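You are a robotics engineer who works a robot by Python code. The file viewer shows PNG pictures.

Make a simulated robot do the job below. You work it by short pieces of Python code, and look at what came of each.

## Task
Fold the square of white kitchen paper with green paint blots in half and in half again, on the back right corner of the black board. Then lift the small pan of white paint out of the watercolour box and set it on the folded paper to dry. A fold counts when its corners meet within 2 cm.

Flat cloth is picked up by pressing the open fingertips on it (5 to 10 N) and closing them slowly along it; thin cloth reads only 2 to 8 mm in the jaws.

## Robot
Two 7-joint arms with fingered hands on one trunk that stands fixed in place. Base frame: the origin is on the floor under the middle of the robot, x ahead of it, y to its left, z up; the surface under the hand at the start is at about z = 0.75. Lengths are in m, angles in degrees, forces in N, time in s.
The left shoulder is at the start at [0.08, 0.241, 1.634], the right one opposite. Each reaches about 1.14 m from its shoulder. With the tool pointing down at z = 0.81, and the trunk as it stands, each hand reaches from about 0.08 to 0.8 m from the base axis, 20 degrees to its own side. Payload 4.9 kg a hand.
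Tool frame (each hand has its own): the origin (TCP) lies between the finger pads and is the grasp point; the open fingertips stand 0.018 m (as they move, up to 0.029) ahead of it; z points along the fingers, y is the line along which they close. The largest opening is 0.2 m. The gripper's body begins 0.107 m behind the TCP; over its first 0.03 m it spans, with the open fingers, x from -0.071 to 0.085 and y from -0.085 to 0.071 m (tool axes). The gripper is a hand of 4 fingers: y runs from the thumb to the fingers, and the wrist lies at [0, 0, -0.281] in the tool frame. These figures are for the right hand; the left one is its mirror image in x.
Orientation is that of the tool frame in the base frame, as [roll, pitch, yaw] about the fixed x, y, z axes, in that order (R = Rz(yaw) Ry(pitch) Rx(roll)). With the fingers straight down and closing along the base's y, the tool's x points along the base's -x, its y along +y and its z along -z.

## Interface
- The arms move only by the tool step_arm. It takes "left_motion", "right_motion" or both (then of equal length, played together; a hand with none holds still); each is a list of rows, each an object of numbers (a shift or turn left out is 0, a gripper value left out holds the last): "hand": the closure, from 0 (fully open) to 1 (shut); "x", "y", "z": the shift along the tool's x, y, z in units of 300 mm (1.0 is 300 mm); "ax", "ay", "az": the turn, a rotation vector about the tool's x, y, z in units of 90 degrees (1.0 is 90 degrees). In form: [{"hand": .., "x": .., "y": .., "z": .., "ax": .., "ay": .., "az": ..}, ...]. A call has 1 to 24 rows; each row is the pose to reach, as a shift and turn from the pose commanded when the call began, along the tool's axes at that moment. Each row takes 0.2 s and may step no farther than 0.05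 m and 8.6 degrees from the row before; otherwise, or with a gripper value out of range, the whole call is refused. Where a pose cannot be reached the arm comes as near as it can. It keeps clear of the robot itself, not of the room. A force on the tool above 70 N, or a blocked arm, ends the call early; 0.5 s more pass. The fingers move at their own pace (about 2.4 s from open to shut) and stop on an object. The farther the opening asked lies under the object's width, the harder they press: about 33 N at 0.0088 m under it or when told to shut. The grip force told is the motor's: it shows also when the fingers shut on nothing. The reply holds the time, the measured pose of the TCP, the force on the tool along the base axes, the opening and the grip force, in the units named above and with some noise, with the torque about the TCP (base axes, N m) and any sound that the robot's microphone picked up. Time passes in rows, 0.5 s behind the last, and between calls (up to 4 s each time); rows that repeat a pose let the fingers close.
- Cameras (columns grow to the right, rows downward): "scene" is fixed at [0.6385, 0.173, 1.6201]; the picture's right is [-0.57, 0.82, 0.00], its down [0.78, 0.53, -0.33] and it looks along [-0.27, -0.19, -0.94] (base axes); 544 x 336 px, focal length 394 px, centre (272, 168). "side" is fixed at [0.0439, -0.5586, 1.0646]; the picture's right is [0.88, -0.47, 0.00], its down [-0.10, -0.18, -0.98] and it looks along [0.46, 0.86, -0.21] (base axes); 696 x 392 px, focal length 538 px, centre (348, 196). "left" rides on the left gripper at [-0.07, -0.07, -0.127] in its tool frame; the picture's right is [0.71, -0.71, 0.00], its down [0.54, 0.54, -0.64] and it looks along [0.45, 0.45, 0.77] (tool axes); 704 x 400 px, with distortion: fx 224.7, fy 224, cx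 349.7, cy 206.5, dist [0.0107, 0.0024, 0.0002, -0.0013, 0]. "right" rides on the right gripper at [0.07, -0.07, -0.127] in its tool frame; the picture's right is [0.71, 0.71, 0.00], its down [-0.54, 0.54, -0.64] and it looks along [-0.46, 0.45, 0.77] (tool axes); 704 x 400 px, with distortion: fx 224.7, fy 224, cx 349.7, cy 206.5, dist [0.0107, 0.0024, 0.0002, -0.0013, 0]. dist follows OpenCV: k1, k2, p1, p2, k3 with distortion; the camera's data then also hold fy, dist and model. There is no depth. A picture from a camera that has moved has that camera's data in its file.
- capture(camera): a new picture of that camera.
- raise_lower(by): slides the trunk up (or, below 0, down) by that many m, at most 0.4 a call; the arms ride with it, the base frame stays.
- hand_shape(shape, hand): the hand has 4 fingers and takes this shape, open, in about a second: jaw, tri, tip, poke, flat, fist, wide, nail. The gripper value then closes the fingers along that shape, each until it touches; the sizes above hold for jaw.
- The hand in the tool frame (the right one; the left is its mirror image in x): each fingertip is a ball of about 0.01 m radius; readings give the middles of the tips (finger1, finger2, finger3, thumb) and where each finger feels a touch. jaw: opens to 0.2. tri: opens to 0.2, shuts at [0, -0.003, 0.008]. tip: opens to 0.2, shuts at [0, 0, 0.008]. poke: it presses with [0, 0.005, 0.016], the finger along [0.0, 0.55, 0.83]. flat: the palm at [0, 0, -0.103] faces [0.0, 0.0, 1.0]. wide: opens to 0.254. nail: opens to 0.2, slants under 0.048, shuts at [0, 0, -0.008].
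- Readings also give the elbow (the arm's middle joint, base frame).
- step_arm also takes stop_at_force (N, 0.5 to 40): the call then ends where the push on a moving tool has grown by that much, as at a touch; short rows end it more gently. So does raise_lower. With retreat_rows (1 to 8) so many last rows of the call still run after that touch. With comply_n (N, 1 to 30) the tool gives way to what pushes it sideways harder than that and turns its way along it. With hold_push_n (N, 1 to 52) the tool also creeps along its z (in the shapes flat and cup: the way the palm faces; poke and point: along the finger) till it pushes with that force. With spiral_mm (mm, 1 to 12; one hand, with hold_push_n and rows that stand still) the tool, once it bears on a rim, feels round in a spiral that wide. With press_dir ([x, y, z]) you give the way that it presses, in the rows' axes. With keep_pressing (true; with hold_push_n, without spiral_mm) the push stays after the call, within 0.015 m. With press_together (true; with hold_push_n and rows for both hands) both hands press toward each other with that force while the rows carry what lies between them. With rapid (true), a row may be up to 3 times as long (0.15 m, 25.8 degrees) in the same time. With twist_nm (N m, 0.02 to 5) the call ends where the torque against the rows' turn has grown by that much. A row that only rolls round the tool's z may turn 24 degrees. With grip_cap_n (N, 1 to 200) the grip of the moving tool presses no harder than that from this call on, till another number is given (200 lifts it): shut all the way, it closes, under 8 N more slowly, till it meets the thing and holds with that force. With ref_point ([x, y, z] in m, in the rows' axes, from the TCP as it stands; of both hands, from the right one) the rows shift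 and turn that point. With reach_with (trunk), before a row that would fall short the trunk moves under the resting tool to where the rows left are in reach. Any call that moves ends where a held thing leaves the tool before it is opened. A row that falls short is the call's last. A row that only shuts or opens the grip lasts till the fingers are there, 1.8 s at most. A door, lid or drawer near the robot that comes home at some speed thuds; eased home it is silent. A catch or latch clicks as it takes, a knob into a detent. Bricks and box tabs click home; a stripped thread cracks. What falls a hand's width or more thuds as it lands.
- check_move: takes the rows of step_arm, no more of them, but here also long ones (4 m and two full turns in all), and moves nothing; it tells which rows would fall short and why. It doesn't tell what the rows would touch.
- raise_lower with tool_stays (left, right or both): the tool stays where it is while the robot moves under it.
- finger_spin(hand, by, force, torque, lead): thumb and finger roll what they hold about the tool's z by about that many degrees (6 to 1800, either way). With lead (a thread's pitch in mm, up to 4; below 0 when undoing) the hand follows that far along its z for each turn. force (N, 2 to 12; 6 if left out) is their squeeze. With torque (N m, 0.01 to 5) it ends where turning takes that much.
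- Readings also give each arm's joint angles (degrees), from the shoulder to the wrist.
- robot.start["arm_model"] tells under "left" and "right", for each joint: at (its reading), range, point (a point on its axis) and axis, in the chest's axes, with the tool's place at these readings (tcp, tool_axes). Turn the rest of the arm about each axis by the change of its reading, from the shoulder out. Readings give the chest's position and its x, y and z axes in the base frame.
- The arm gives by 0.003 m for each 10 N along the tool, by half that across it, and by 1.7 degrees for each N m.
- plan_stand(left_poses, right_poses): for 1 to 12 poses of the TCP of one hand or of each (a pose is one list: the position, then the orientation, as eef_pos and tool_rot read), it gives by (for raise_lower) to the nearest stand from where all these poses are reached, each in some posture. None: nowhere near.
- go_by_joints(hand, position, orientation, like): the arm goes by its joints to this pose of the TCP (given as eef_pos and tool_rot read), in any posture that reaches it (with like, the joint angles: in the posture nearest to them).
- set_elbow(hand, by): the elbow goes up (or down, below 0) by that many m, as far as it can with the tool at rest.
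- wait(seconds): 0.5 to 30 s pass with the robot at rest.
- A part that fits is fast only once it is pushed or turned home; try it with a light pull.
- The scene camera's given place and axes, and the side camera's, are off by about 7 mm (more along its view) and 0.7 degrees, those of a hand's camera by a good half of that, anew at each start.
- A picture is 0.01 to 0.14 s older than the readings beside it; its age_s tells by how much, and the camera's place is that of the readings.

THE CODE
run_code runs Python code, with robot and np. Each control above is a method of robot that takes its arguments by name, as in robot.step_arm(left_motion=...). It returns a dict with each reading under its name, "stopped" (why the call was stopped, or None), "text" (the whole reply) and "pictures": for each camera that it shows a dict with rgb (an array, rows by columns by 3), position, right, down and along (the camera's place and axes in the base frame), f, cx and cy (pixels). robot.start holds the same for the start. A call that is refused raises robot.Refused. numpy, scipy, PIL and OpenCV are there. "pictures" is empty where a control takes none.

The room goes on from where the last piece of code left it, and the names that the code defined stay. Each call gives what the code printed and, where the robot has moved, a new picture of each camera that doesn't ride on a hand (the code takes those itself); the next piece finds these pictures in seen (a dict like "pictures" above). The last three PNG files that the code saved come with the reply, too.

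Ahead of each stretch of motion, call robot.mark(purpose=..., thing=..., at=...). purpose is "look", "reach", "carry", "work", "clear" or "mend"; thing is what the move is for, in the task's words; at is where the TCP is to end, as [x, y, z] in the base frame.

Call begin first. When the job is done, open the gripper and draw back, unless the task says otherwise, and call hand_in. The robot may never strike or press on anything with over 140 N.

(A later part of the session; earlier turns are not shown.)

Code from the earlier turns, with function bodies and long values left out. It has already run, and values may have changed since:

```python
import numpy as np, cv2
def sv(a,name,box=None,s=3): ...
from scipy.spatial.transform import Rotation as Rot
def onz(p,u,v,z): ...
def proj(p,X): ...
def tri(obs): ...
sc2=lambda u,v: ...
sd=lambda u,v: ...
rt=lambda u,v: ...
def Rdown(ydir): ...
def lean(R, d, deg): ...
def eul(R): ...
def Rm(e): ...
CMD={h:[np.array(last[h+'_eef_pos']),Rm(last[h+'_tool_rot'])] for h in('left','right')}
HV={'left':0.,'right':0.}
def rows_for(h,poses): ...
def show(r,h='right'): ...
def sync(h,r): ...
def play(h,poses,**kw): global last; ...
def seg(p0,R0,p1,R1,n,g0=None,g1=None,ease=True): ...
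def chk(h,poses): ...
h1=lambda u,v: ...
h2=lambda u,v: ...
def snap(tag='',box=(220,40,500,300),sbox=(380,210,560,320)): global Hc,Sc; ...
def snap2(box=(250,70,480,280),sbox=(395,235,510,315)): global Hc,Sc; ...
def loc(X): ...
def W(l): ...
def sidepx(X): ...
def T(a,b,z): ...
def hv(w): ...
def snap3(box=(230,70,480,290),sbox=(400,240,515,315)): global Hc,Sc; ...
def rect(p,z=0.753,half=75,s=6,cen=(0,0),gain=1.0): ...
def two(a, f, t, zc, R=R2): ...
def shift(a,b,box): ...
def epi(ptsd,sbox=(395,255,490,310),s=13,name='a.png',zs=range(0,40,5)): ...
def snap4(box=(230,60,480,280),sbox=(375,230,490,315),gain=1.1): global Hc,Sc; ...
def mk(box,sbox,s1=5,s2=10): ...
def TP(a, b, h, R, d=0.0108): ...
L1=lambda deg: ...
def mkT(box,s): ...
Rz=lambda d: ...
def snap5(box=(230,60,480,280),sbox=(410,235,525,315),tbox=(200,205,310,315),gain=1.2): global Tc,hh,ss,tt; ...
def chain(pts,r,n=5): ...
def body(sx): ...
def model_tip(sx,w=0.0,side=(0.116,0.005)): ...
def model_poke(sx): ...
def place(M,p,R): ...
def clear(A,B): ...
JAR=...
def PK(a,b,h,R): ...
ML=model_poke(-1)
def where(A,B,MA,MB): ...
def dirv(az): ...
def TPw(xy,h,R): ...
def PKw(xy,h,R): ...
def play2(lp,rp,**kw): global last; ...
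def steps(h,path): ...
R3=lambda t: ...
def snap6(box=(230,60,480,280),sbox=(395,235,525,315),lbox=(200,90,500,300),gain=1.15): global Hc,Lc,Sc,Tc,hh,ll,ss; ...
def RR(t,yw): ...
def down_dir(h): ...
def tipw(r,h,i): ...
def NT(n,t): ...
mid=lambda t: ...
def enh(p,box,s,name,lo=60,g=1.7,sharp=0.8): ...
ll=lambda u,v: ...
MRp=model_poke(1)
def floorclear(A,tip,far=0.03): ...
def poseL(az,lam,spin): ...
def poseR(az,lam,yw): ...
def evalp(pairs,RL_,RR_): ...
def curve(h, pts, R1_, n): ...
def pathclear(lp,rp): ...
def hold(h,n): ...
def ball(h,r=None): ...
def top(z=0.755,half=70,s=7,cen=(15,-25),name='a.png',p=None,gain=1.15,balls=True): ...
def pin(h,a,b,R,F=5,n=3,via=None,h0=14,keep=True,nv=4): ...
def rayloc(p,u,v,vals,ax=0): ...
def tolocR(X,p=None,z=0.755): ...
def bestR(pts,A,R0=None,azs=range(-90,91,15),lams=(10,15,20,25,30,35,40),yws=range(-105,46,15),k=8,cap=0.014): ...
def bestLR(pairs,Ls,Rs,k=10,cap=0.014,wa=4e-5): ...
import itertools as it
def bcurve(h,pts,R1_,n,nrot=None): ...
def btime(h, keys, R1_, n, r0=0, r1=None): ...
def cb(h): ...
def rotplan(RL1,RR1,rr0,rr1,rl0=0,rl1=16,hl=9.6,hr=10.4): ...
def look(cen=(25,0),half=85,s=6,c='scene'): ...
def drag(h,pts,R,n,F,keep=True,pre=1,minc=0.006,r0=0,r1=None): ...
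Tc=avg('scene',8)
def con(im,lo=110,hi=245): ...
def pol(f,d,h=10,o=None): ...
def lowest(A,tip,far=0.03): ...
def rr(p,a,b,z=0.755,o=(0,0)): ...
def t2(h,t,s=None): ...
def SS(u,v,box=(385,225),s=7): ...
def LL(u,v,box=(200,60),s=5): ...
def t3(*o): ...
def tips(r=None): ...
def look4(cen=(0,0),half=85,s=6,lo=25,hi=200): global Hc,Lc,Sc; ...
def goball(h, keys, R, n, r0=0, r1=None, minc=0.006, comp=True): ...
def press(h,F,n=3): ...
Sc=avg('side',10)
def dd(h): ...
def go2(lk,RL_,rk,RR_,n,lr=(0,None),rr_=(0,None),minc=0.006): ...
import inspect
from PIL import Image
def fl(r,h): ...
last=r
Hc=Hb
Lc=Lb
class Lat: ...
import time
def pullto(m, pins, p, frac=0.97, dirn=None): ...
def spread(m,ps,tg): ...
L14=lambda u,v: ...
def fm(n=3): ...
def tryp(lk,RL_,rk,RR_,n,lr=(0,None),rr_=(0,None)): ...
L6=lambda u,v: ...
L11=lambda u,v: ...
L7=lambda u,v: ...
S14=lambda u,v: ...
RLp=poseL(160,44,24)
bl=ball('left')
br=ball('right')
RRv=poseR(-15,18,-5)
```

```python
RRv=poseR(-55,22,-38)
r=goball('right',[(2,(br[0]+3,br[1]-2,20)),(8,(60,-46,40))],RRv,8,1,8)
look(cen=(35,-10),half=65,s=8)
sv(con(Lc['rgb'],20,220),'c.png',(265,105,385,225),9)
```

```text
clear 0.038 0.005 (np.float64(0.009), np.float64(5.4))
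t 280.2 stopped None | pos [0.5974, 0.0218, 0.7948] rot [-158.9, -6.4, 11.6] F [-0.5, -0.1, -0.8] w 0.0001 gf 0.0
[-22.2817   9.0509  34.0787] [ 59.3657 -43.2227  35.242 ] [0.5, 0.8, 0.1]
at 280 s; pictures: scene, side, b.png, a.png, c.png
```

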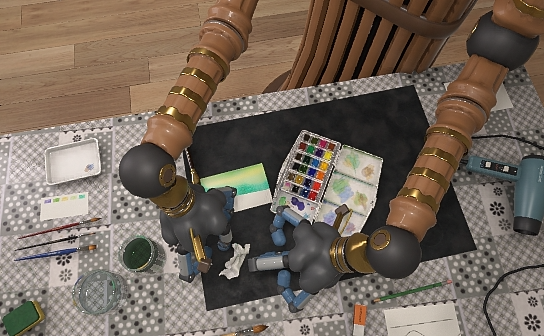

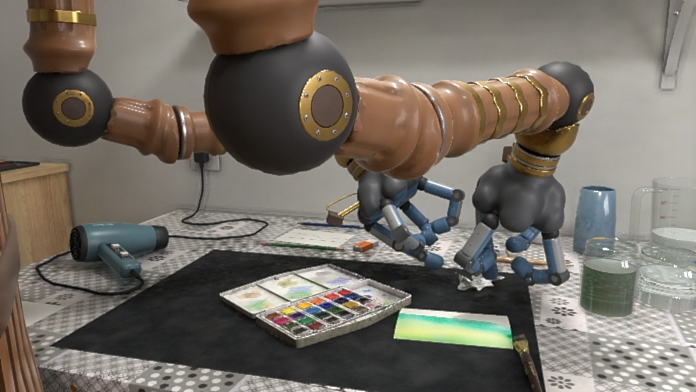

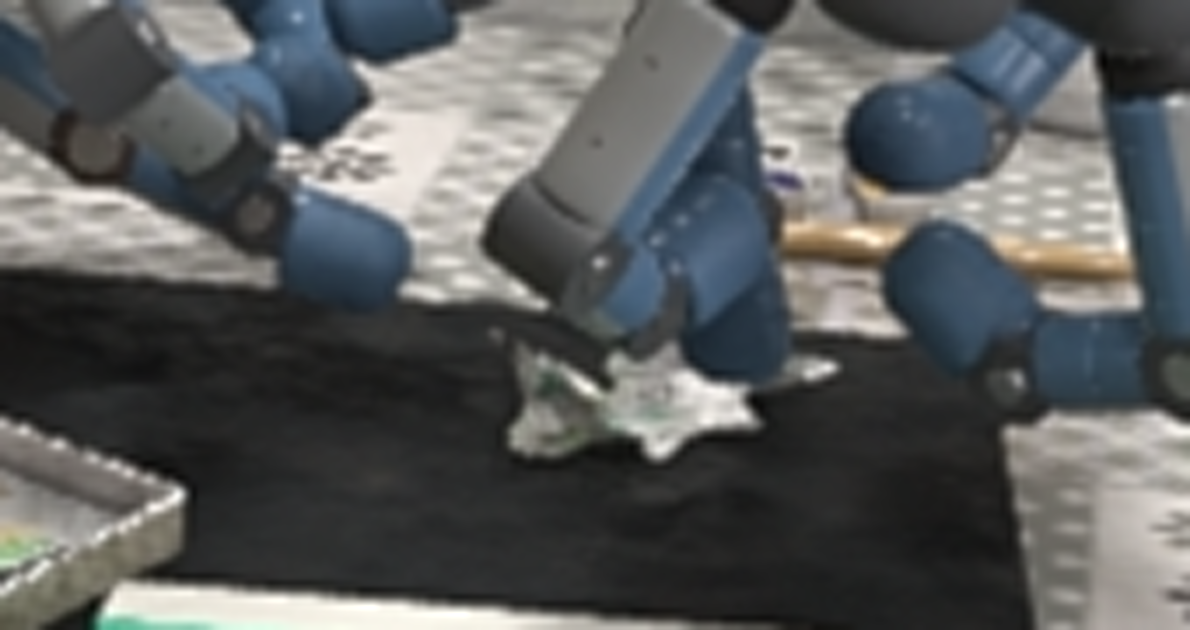

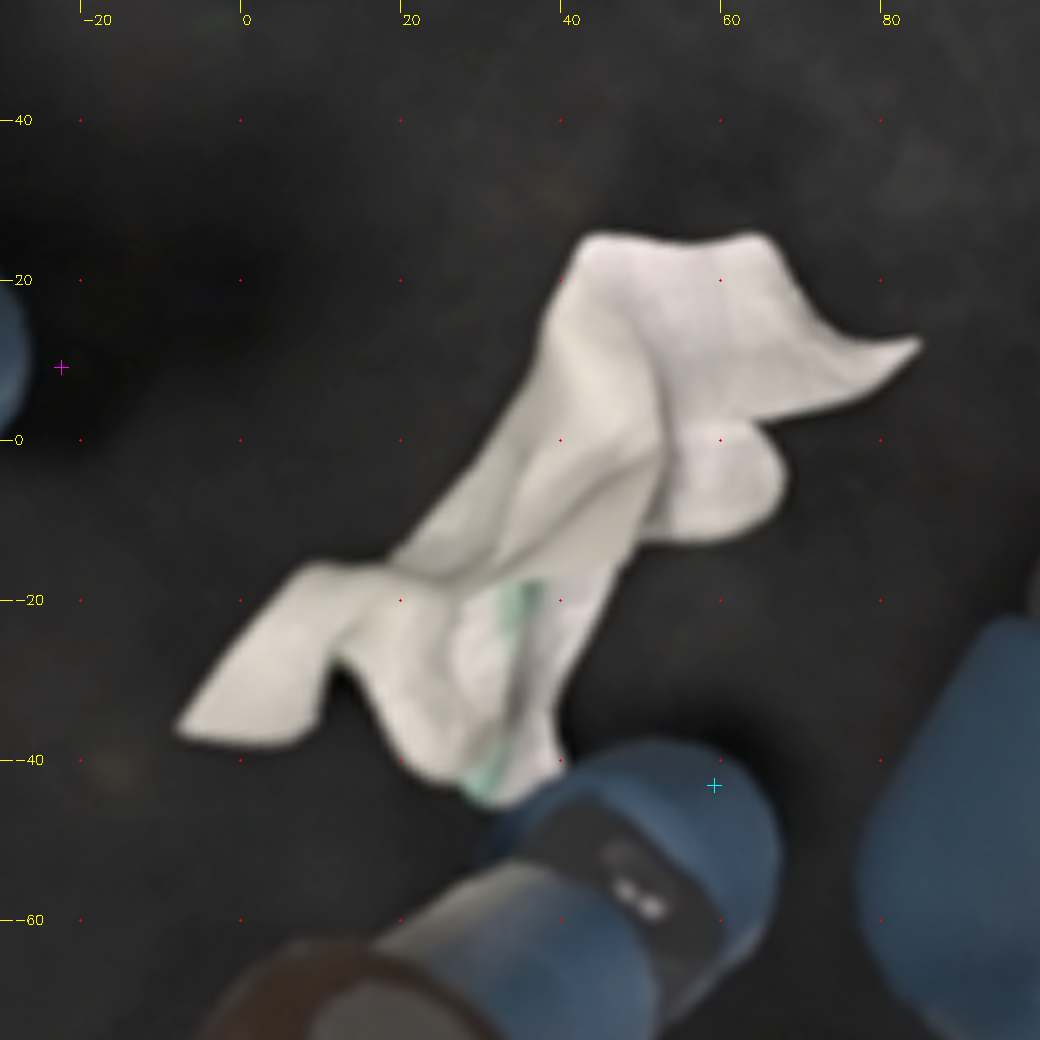

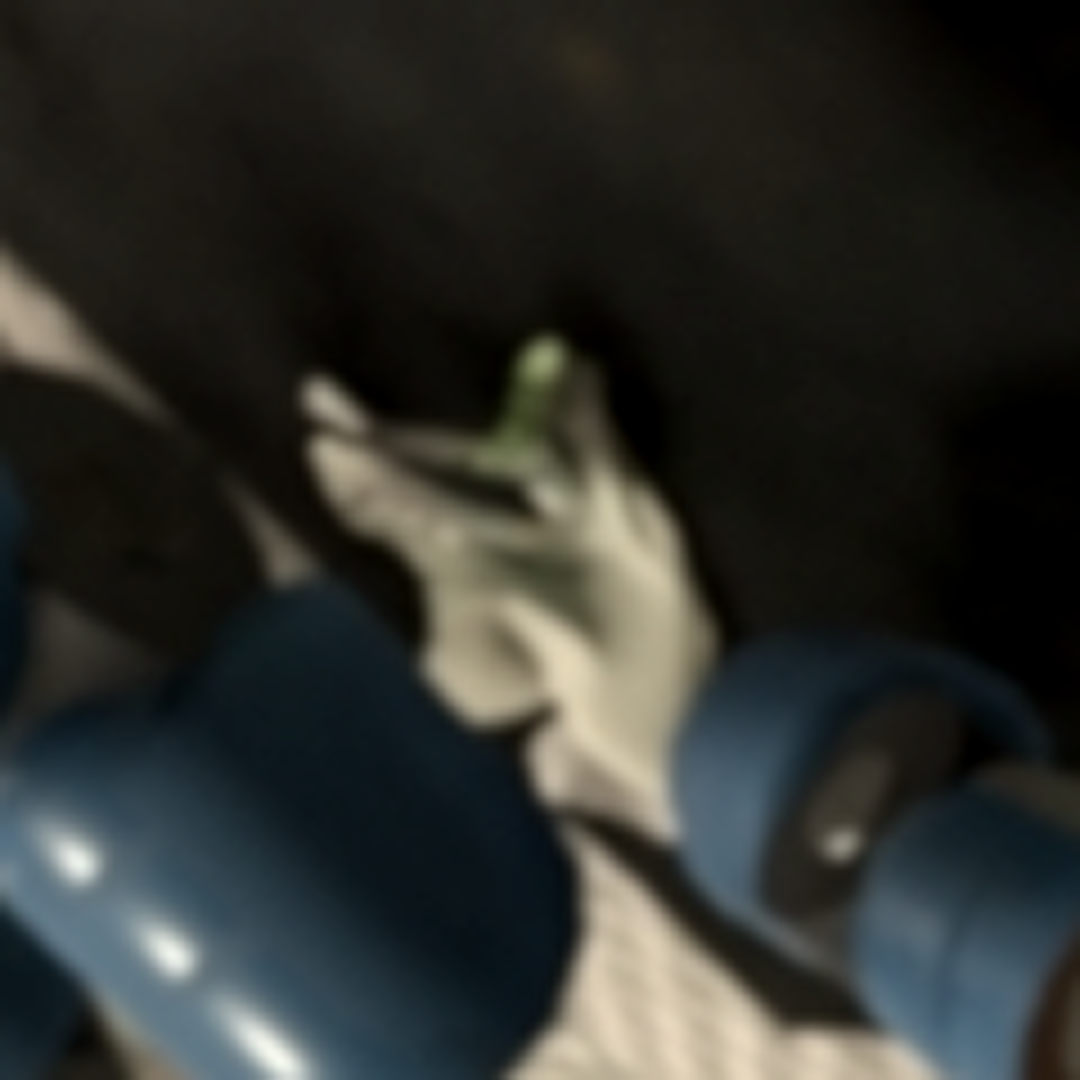

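```python
Image.fromarray(con(rect(Hc,0.755,50,11,(38,-10),1.0),90,220)).save('a.png')
sv(con(Sc['rgb'],20,230),'b.png',(447,262,512,298),18)
Image.fromarray(con(rect(Tc,0.755,50,11,(38,-10),1.0),30,240)).save('c.png')
print(loc(np.array(Hc['position'])),loc(np.array(Lc['position'])))
L9=lambda u,v:LL(u,v,(265,105),9)
for nm,a,bs in [('D',(-8,-36.5),[(310,440),(330,510)]),('C',(40.5,-41.5),[(310,385)]),('A',(46,-16),[(430,665),(480,725),(540,705)]),('A2',(53,0),[(480,725),(540,705),(530,760)]),('DCm',(22,-42),[(545,340)])]:
    print(nm,[t3(rr(Hc,*a),L9(*b)) for b in bs])
```

```text
[ 80.0235   5.8344 193.5   ] [-171.2665  -27.3239  100.9   ]
D [(array([  4.8, -32.7,  31. ]), [0.0023, 0.0023]), (array([  6.5, -29.6,  34.3]), [0.0, 0.0])]
C [(array([ 42.4, -40. ,  12. ]), [0.0007, 0.0007])]
A [(array([ 49.5, -12.1,  23.4]), [0.0016, 0.0016]), (array([49.2, -7.6, 25.1]), [0.0059, 0.0059]), (array([47.7, -6.3, 19.1]), [0.0079, 0.0079])]
A2 [(array([55.8, -0.2, 21.9]), [0.0008, 0.0008]), (array([54.6,  1.4, 15.4]), [0.0011, 0.0011]), (array([55.2,  3.3, 21.1]), [0.0028, 0.0028])]
DCm [(array([ 21. , -34.3,   1.1]), [0.0079, 0.0079])]
at 280 s; pictures: a.png, b.png, c.png
```

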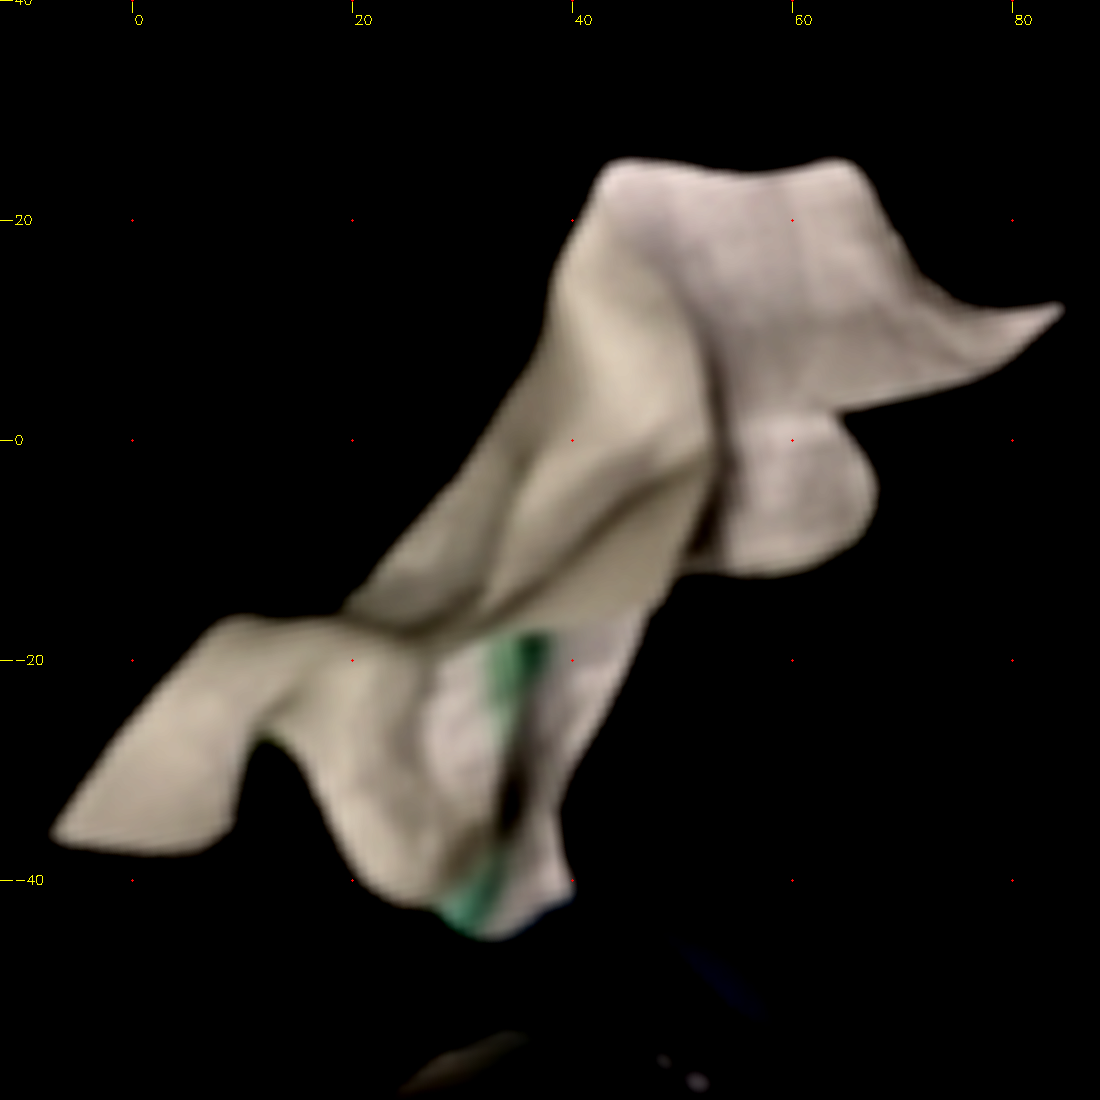

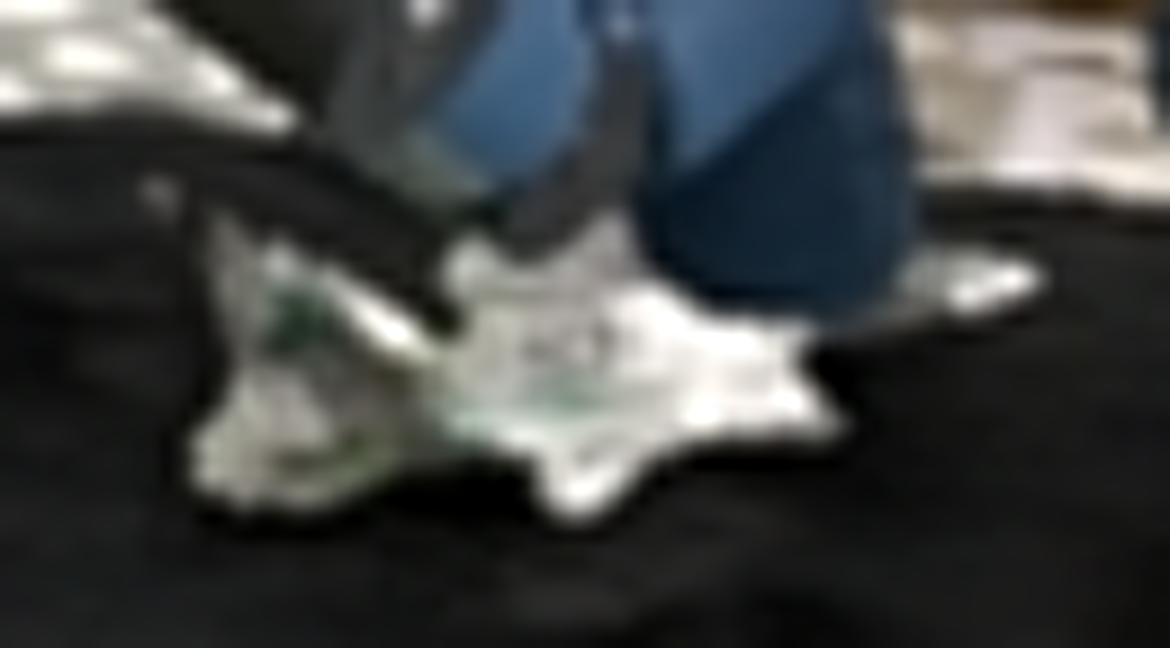

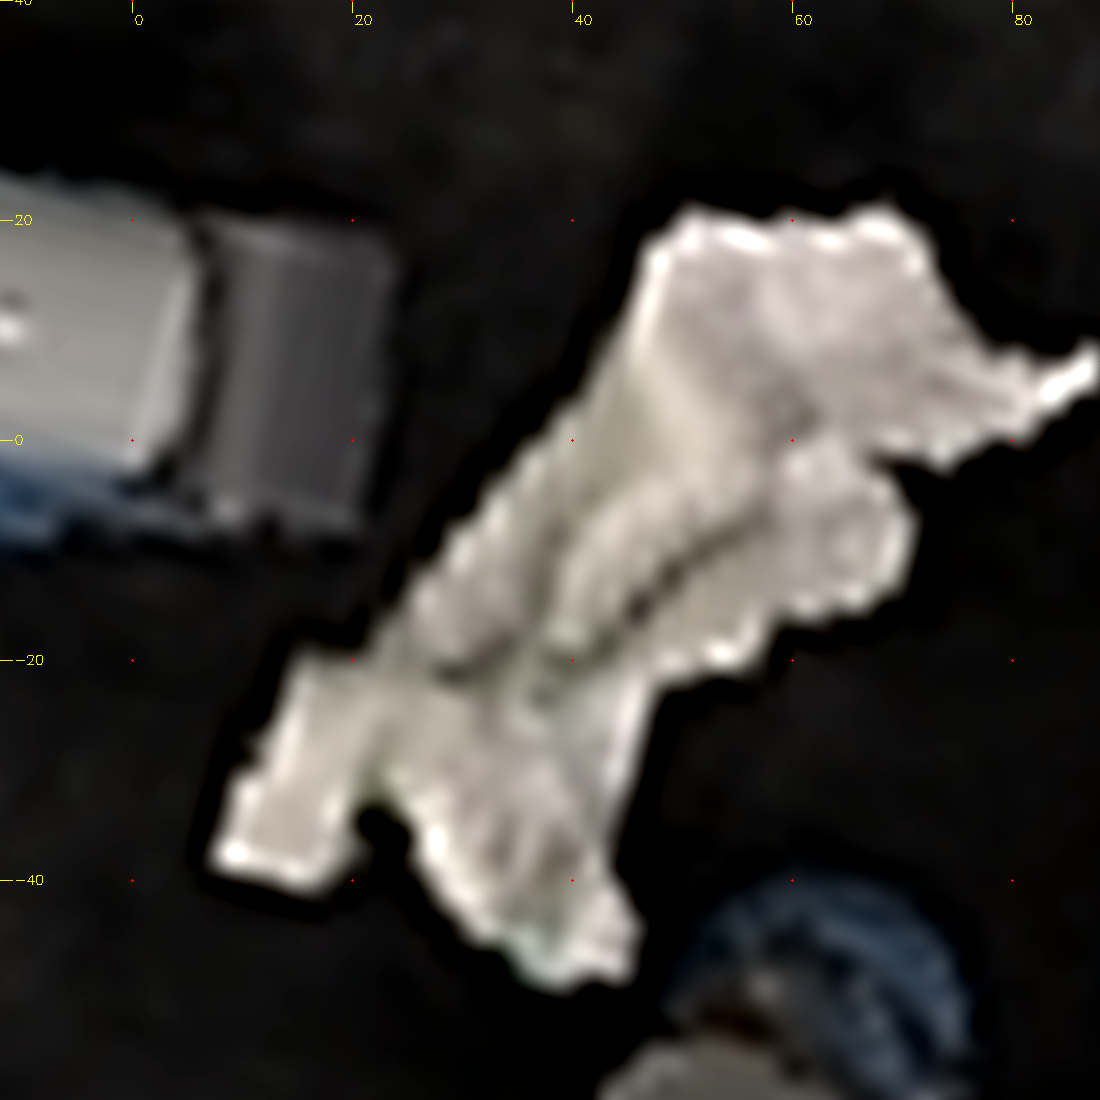

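```python
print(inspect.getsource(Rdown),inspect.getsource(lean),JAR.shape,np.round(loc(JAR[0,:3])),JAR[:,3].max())
def poseT(psi,az,lam): return lean(Rdown(dirv(psi)),dirv(az),lam)
MT={(sx,k):model_tip(sx,w,sd) for sx in(1,-1) for k,(w,sd) in {'o':(0.022,(0.146,-0.01)),'c':(0.0,(0.116,0.005))}.items()}
def envc(B,p): return min(floorclear(B,p,0.045),clear(B,JAR)-0.005)
def search(pinh,pin,states,Ps,Ts,k=8):
    M=ML if pinh=='left' else MRp;sx=1 if pinh=='left' else -1;th='right' if pinh=='left' else 'left'
    AL=[]
    for l in Ps:
        R=(poseL if pinh=='left' else poseR)(*l);A=place(M,PK(*pin,R),R);e=min(floorclear(A,W(pin)),clear(A,JAR)-0.005)
        if e>0.002:AL.append((l,A,e,np.degrees(Rot.from_matrix(R@CMD[pinh][1].T).magnitude())))
    res=[]
    for t in Ts:
        R=poseT(*t);Bs=[place(MT[sx,s_],TP(*q,R),R) for q,s_ in states];e=min(envc(B,W(q)) for B,(q,_) in zip(Bs,states))
        if e<0.0: continue
        an=np.degrees(Rot.from_matrix(R@CMD[th][1].T).magnitude())
        for l,A,el,al in AL:
            h_=min(clear(A,B) for B in Bs);res.append((round(min(h_,e+0.004,0.012)-(an+al)*3e-5,4),round(h_,3),round(e,3),round(el,3),l,t,int(al),int(an)))
    res.sort(reverse=True)
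    for q in res[:k]:print(*q)
st=[((50,-11,21),'o'),((50,-11,21),'c'),((65,-2,24),'c'),((80,8,22),'c'),((80,8,22),'o')]
t0=time.time()
print('right pinches');search('left',(21,-12,10),st,list(it.product(range(100,201,20),(35,44),(-30,-10,10,30))),[(p,p+d,l) for p in range(-60,31,15) for d in(-15,0,15) for l in(15,30,40)])
print('left pinches');search('right',(21,-14,10),st,list(it.product(range(-150,-59,15),(22,30),range(-150,-29,20))),[(p,p+180+d,l) for p in range(-120,-29,15) for d in(-15,0,15) for l in(15,30,40)]);print(time.time()-t0)
```

```text
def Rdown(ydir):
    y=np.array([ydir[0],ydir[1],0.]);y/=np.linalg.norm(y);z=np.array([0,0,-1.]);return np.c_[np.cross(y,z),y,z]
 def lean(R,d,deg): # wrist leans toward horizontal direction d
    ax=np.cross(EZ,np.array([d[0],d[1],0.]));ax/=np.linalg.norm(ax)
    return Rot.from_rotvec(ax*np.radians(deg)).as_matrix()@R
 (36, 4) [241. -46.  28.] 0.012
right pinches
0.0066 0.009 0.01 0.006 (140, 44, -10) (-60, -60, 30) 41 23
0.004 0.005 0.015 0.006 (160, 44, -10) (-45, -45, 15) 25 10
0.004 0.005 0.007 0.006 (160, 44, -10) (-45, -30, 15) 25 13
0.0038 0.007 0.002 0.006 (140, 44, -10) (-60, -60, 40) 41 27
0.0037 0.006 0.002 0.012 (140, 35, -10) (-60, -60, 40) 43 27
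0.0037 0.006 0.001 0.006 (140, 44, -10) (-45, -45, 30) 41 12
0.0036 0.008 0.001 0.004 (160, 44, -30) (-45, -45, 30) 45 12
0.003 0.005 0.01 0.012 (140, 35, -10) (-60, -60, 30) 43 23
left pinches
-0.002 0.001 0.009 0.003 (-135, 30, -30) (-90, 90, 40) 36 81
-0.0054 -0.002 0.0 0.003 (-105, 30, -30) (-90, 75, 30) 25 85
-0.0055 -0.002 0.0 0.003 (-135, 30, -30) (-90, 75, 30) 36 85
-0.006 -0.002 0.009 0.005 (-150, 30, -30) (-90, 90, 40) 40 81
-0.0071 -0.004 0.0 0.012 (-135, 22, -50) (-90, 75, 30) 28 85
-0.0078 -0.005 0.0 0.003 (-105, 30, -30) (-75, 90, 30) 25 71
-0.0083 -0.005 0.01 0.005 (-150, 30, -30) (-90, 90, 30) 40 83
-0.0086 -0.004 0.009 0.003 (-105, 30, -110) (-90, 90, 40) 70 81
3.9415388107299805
at 280 s; pictures: none, as the robot has not moved
```

```python
RT=poseT(-60,-60,30)
MO=model_tip(1,0.2,(0.146,0.008))
A=place(ML,*CMD['left'])
for q in [(62,-46,85),(65,-50,95),(70,-35,90),(75,-30,95)]:
    for R in (RT,poseT(-55,-58,22)):
        B=place(MO,TP(*q,R),R);print(q,round(clear(A,B),3),round(floorclear(B,W(q),0.01),3),round(clear(B,JAR),3))
print(np.round(np.array([loc(j[:3]) for j in JAR])[[0,3,6,9,12,24,35]]))
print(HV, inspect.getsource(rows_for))
```

```text
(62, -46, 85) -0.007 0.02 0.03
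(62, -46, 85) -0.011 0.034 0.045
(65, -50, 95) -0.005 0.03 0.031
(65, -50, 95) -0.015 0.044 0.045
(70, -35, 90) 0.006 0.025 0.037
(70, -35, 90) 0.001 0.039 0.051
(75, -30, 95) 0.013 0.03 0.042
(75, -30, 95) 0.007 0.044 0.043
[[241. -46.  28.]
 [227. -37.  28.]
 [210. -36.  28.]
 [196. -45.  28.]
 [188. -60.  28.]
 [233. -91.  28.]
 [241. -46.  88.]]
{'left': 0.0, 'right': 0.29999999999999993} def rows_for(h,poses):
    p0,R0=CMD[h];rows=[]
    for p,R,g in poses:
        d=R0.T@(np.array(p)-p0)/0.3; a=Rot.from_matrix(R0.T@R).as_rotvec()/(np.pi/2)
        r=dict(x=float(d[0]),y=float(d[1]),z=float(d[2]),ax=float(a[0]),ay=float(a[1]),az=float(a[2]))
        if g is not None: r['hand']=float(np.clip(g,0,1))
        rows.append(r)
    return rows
at 280 s; pictures: none, as the robot has not moved
```

```python
RLq=poseL(140,44,-10)
lp=btime('left',[(8,np.array((-20,20,32))+dd('left'))],RLq,8)
sync('right',last)
rp=curve('right',[TP(76,-30,94,RT)],RT,8)
pc=pathclear(lp,rp);print(pc,steps('left',lp),steps('right',rp))
print(clear(place(ML,*lp[-1][:2]),place(MO,*rp[-1][:2])))
robot.mark(purpose="reach",thing="kitchen paper",at=[float(x) for x in TP(50,-11,21,RT)])
assert pc[0].min()>0.01 and clear(place(ML,*lp[-1][:2]),place(MO,*rp[-1][:2]))>0.01
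r=play2(lp,rp);print('REACH' if 'out of reach' in r['text'] else '')
r=robot.hand_shape(shape='tip',hand='right');last=r;print(r['right_fingertips'],r['right_ft_force'])
```

```text
(array([0.054, 0.054, 0.055, 0.057, 0.061, 0.066, 0.072, 0.072]), array([0.032, 0.031, 0.031, 0.03 , 0.029, 0.029, 0.029, 0.029])) (np.float64(0.002), np.float64(6.0)) (np.float64(0.01), np.float64(3.6))
0.04794579840795743
t 282.3 stopped None | pos [0.5753, 0.1302, 0.7881] rot [136.8, -6.8, 3.7] F [0.2, 0.0, 0.0] w 0.0002 gf 0.1
t 282.3 stopped None | pos [0.616, 0.0172, 0.8572] rot [-150.3, 0.1, -9.4] F [-0.2, -0.3, 0.4] w 0.0001 gf 0.1

[[0.1453, -0.0001, -0.0114], [-0.0002, 0.1091, 0.0093], [-0.1389, 0.0002, -0.0087], [-0.0001, -0.1087, 0.0094]] [-0.1, 0.0, 0.2]
at 283 s; pictures: scene, side
```

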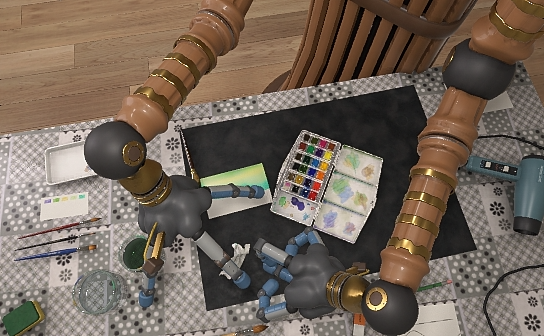

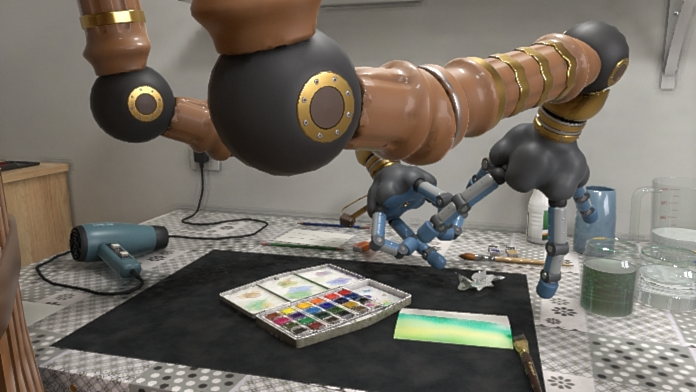

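```python
HV['right']=0.0
search('left',(25,-14,10),st,list(it.product(range(120,171,10),(38,44,47),(-30,-20,-10,0,10))),[(p,p+d,l) for p in (-70,-60,-50) for d in(-8,0,8) for l in(25,30,35)])
```

```text
0.0064 0.007 0.004 0.006 (140, 44, -10) (-60, -52, 35) 0 6
0.0063 0.007 0.004 0.004 (140, 47, -10) (-60, -52, 35) 3 6
0.0062 0.007 0.004 0.005 (150, 47, -20) (-60, -52, 35) 8 6
0.0061 0.006 0.005 0.006 (140, 44, -10) (-60, -52, 30) 0 4
0.006 0.007 0.004 0.005 (140, 47, -20) (-60, -52, 35) 10 6
0.006 0.006 0.005 0.004 (140, 47, -10) (-60, -52, 30) 3 4
0.0057 0.006 0.006 0.005 (140, 47, -20) (-60, -60, 35) 10 5
0.0056 0.006 0.007 0.004 (140, 47, -10) (-60, -52, 25) 3 6
at 283 s; pictures: none, as the robot has not moved
```

```python
RT=poseT(-60,-54,32)
def tpath(h,keys,R1_,n,g=None,r0=0,r1=None):
    # keys: (row,(a,b,h)) for the pinch point
    from scipy.interpolate import PchipInterpolator as PI
    p0,R0=CMD[h];o=np.array([0,-0.002,0.0108]);r1=r1 or n;d=dd(h)
    f=PI([0]+[k[0] for k in keys],np.array([p0+R0@o]+[W(np.array(k[1])+d) for k in keys]))
    rv=Rot.from_matrix(R1_@R0.T).as_rotvec();out=[];ez=lambda t:0.7*t+0.3*(3*t*t-2*t**3)
    for i in range(1,n+1):
        R=Rot.from_rotvec(rv*ez(np.clip((i-r0)/(r1-r0),0,1))).as_matrix()@R0
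        out.append((f(min(i,keys[-1][0]))-R@o,R,g))
    return out
def tclear(lp,rp,ws,side=(0.146,-0.01)):
    hc=[];ec=[]
    for a,b,w in zip(lp,rp,ws):
        A=place(ML,a[0],a[1]);B=place(model_tip(1,w,side),b[0],b[1])
        hc.append(clear(A,B));ec.append(min(floorclear(B,b[0],0.045),clear(B,JAR),floorclear(A,a[0]+a[1]@np.array([0,.0016,.0074]))))
    return np.round(hc,3),np.round(ec,3)
def pinchpt(h='right',r=None):
    r=r or last;return np.round((loc(tipw(r,h,1))+loc(tipw(r,h,3)))/2,1)
n=12
lp=btime('left',[(5,(0,6,30)),(9,(22,-11,22)),(12,(25,-14,14))],RLq,n)
lp=btime('left',[(k,np.array(q)+dd('left')) for k,q in [(5,(-4,9,30)),(9,(21,-10,23)),(12,(25,-13.5,14))]],RLq,n)
rp=tpath('right',[(5,(74,-30,76)),(12,(60,-22,46))],RT,n,g=1-0.024/0.2)
ws=[max(0.024,0.2-0.0167*(i-1)) for i in range(n)]
pc=tclear(lp,rp,ws);print(pc)
assert pc[0].min()>0.005 and pc[1].min()>0.003
r=play2(lp,rp);print('REACH' if 'out of reach' in r['text'] else '')
r=press('left',6,2)
print(pinchpt(),r['right_fingertips'])
look(cen=(40,-10),half=60,s=8)
sv(con(Lc['rgb'],20,220),'c.png',(265,95,425,235),7)
```

```text
(array([0.049, 0.047, 0.043, 0.04 , 0.036, 0.032, 0.028, 0.023, 0.02 ,
       0.017, 0.015, 0.013]), array([0.02 , 0.02 , 0.02 , 0.02 , 0.019, 0.019, 0.019, 0.019, 0.019,
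       0.017, 0.014, 0.011]))
t 286.1 stopped None | pos [0.5896, 0.0751, 0.7709] rot [136.6, -6.9, 3.7] F [0.0, 0.1, 1.1] w 0.0002 gf 0.1
t 286.1 stopped None | pos [0.6136, 0.0324, 0.8055] rot [-148.1, 3.0, -8.3] F [0.4, 0.6, 0.1] w 0.0312 gf 1.9

t 287.1 stopped None | pos [0.5896, 0.0772, 0.7678] rot [136.6, -6.9, 3.7] F [0.6, 0.1, 1.2] w 0.0002 gf 0.1
[ 24.0117 -12.5165  12.0829] [54.8356 -7.9647 58.4753]
[ 64.1 -24.1  47.2] [[0.1448, -0.0005, -0.012], [0.0003, 0.0214, 0.0075], [-0.1453, 0.0003, -0.0119], [-0.0002, -0.0221, 0.0079]]
at 287 s; pictures: scene, side, b.png, a.png, c.png
```

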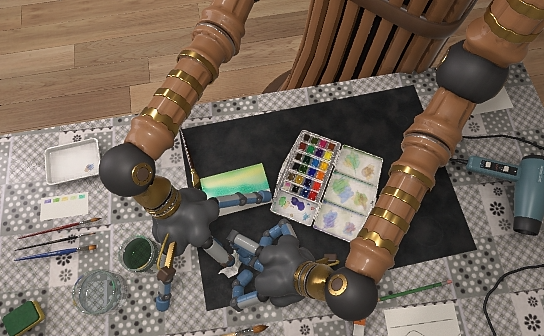

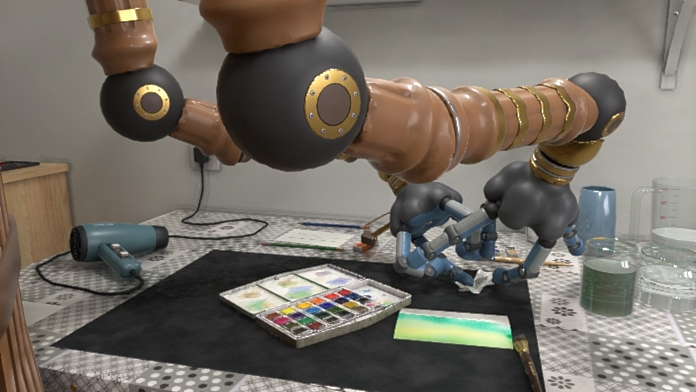

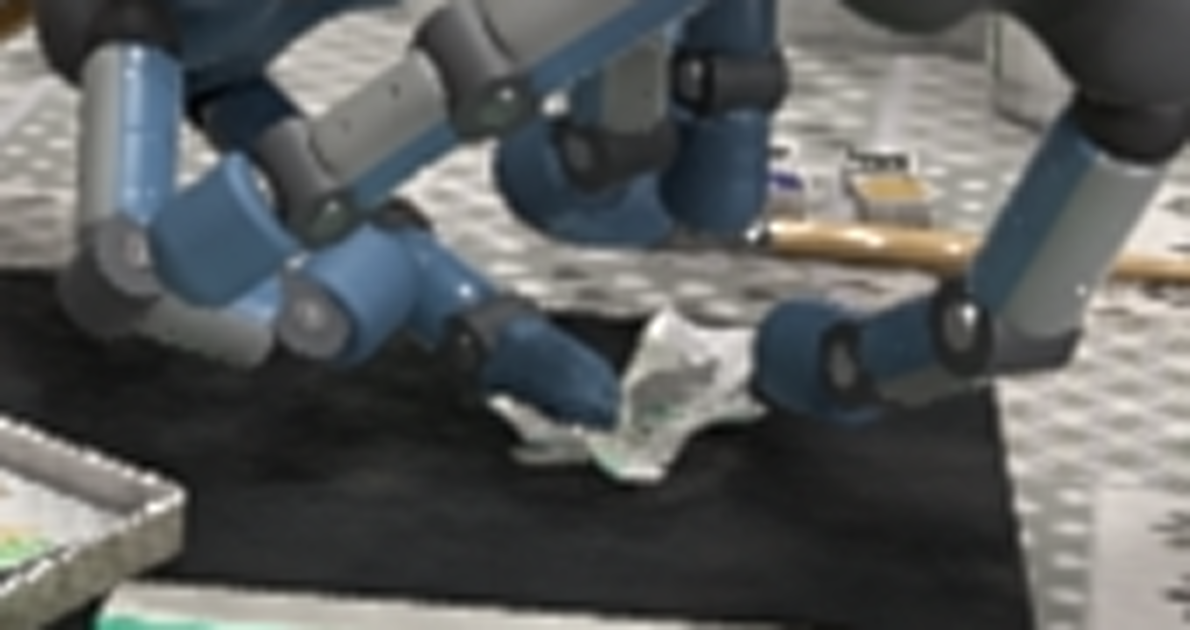

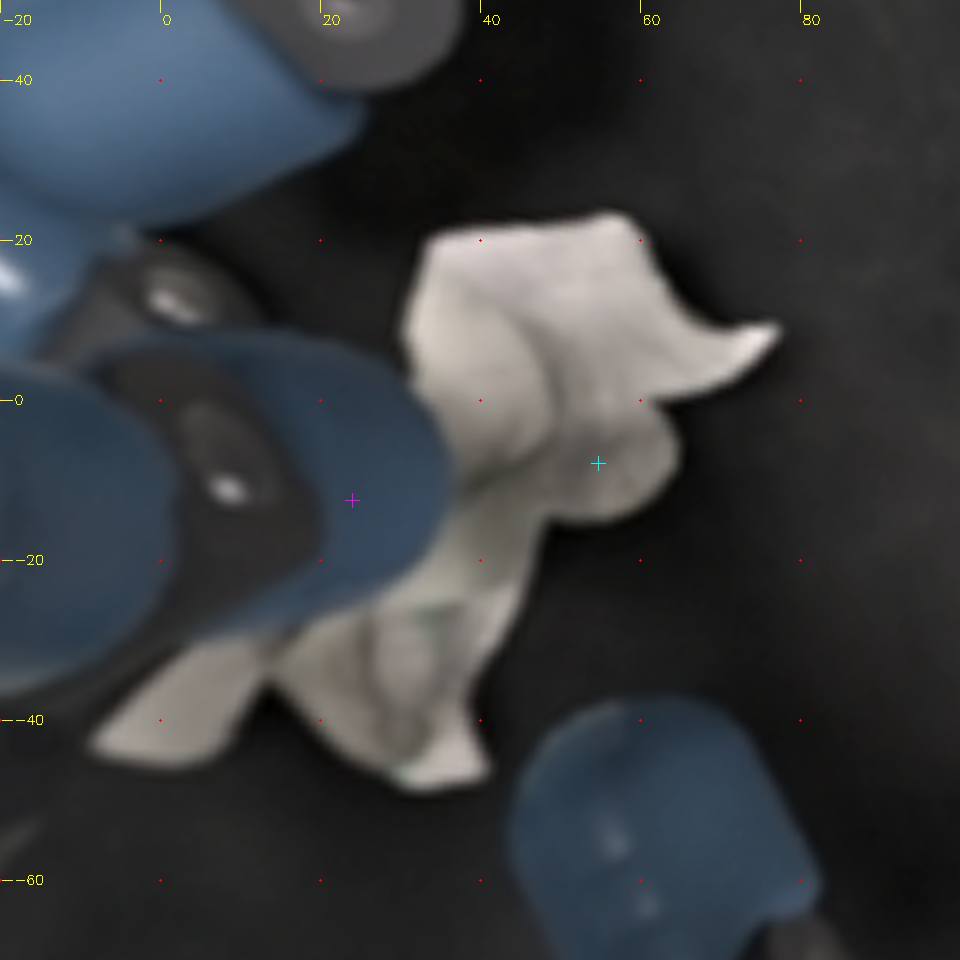

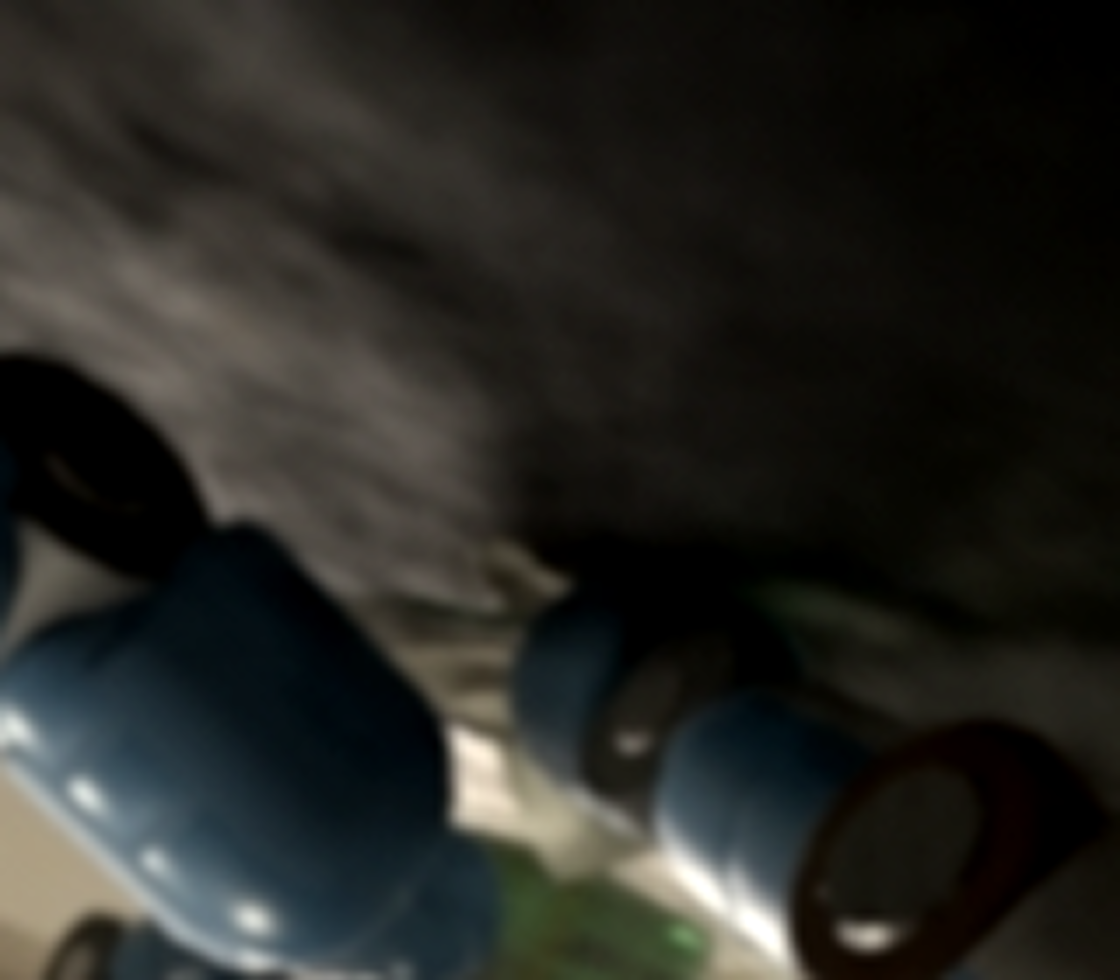

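```python
Image.fromarray(con(rect(Hc,0.755,45,12,(38,-12),1.0),80,210)).save('a.png')
sv(con(Sc['rgb'],20,230),'b.png',(447,260,512,298),18)
S18=lambda u,v:SS(u,v,(447,260),18)
print(loc(np.array(Hc['position'])),fl(last,'left'))
for nm,a,b in [('A',(44.5,-24),SS(665,312)),('A2',(48,-14),SS(720,325)),('A3',(49,0),SS(750,330)),('D',(-9,-43),SS(490,398)),('C',(41,-46),SS(662,472)),('lobe',(28,-45),SS(595,435))]:
    print(nm,t3(rr(Hc,*a),b))
print(np.round(loc(tipw(last,'right',1)),1),np.round(loc(tipw(last,'right',3)),1))
```

```text
[135.2506   3.1184 194.8   ] [0.4 0.5 1.2]
A (array([ 49.7, -19.4,  29.4]), [0.0067, 0.0067])
A2 (array([ 57.4, -11.6,  26.9]), [0.0014, 0.0014])
A3 (array([61.3, -0.1, 24.1]), [0.0026, 0.0026])
D (array([  4.5, -39.5,  18. ]), [0.0018, 0.0018])
C (array([ 42.7, -45.5,   5. ]), [0.0007, 0.0007])
lobe (array([ 30.3, -43. ,  10.3]), [0.0016, 0.0016])
[ 73.4 -40.1  35.8] [54.8 -8.  58.5]
at 287 s; pictures: a.png, b.png
```

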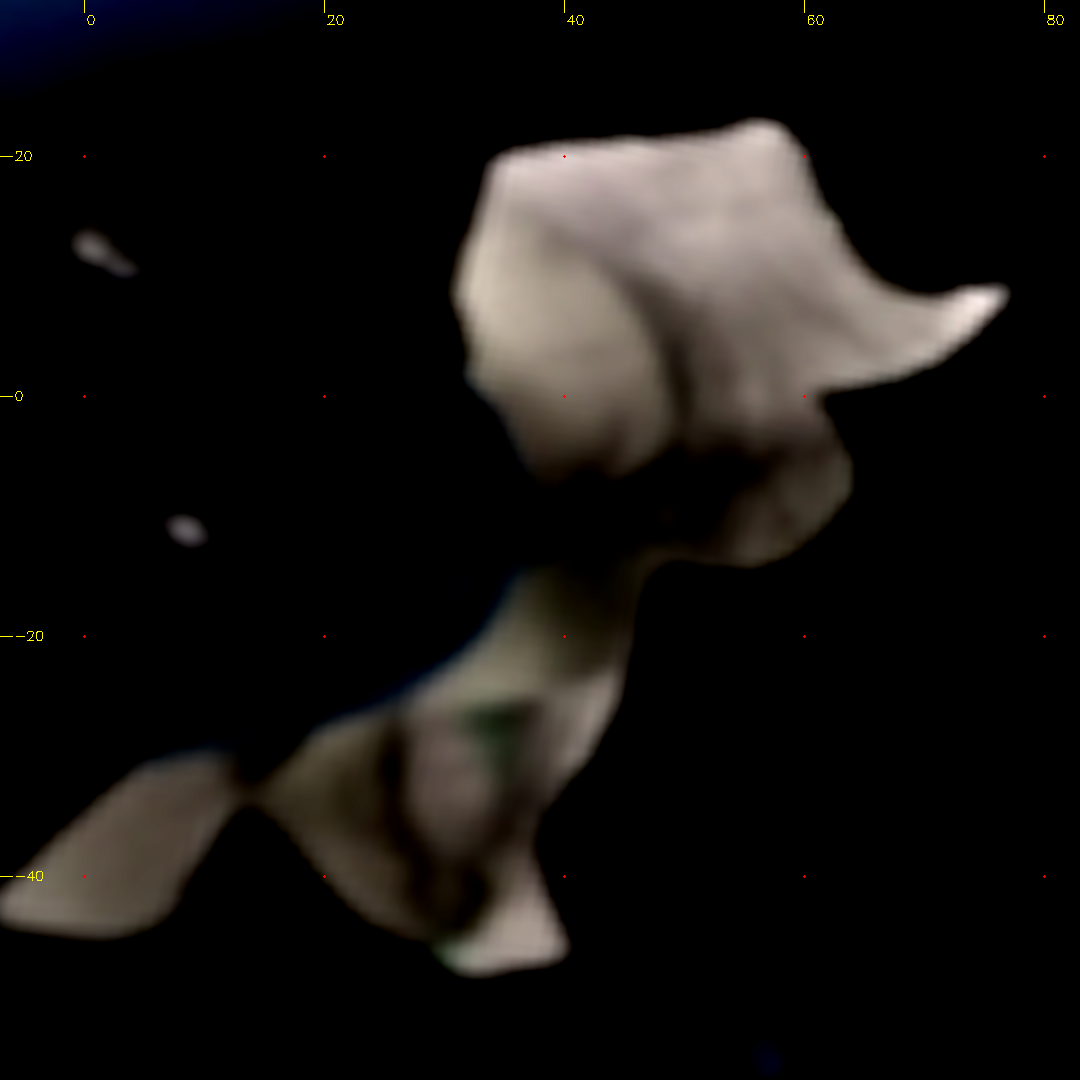

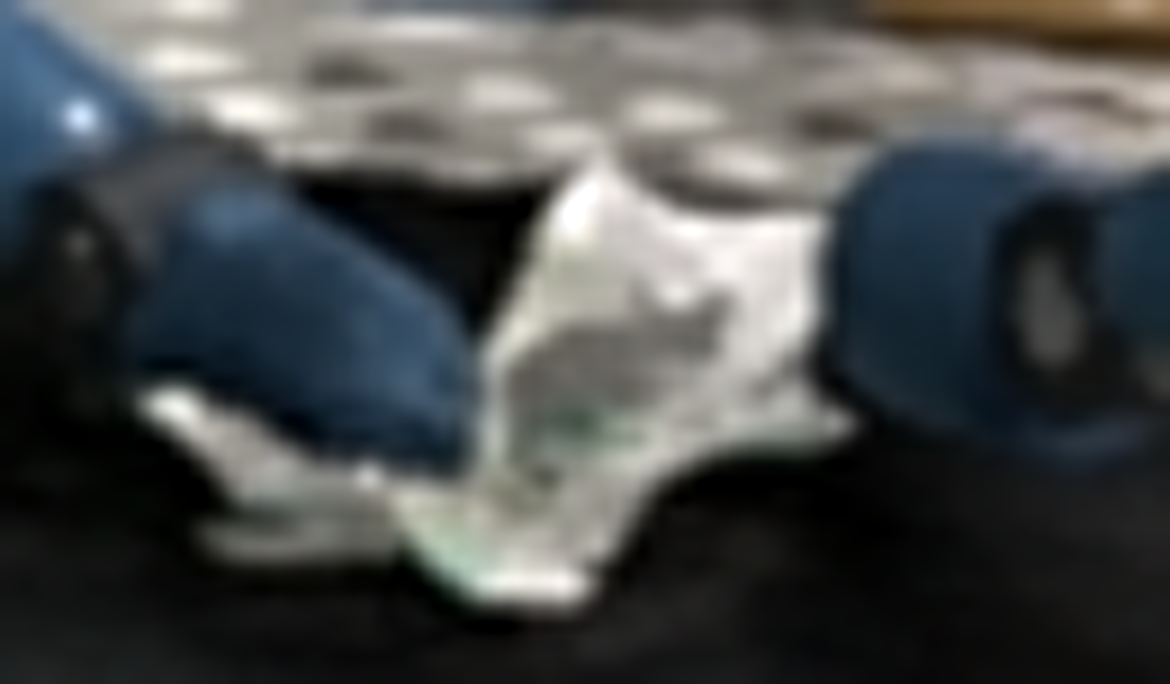

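```python
print(t3(S18(600,160),LL(570,875,(265,95),7)))
X,e=tri([S18(600,160),LL(570,875,(265,95),7)])
u,v=proj(Hc,X);print(loc(onz(Hc,u,v,0.755)))
Image.fromarray(con(rect(Hc,0.755,30,18,(42,-15),1.0),60,150)).save('a.png')
Image.fromarray(con(rect(Tc,0.755,50,11,(38,-10),1.0),30,240)).save('c.png')
sv(con(Lc['rgb'],20,200),'b.png',(305,165,385,235),12)
```

```text
(array([ 44.1, -10.6,  28.5]), [0.0021, 0.0021])
[ 30.1383 -12.6836   3.    ]
at 287 s; pictures: a.png, c.png, b.png
```

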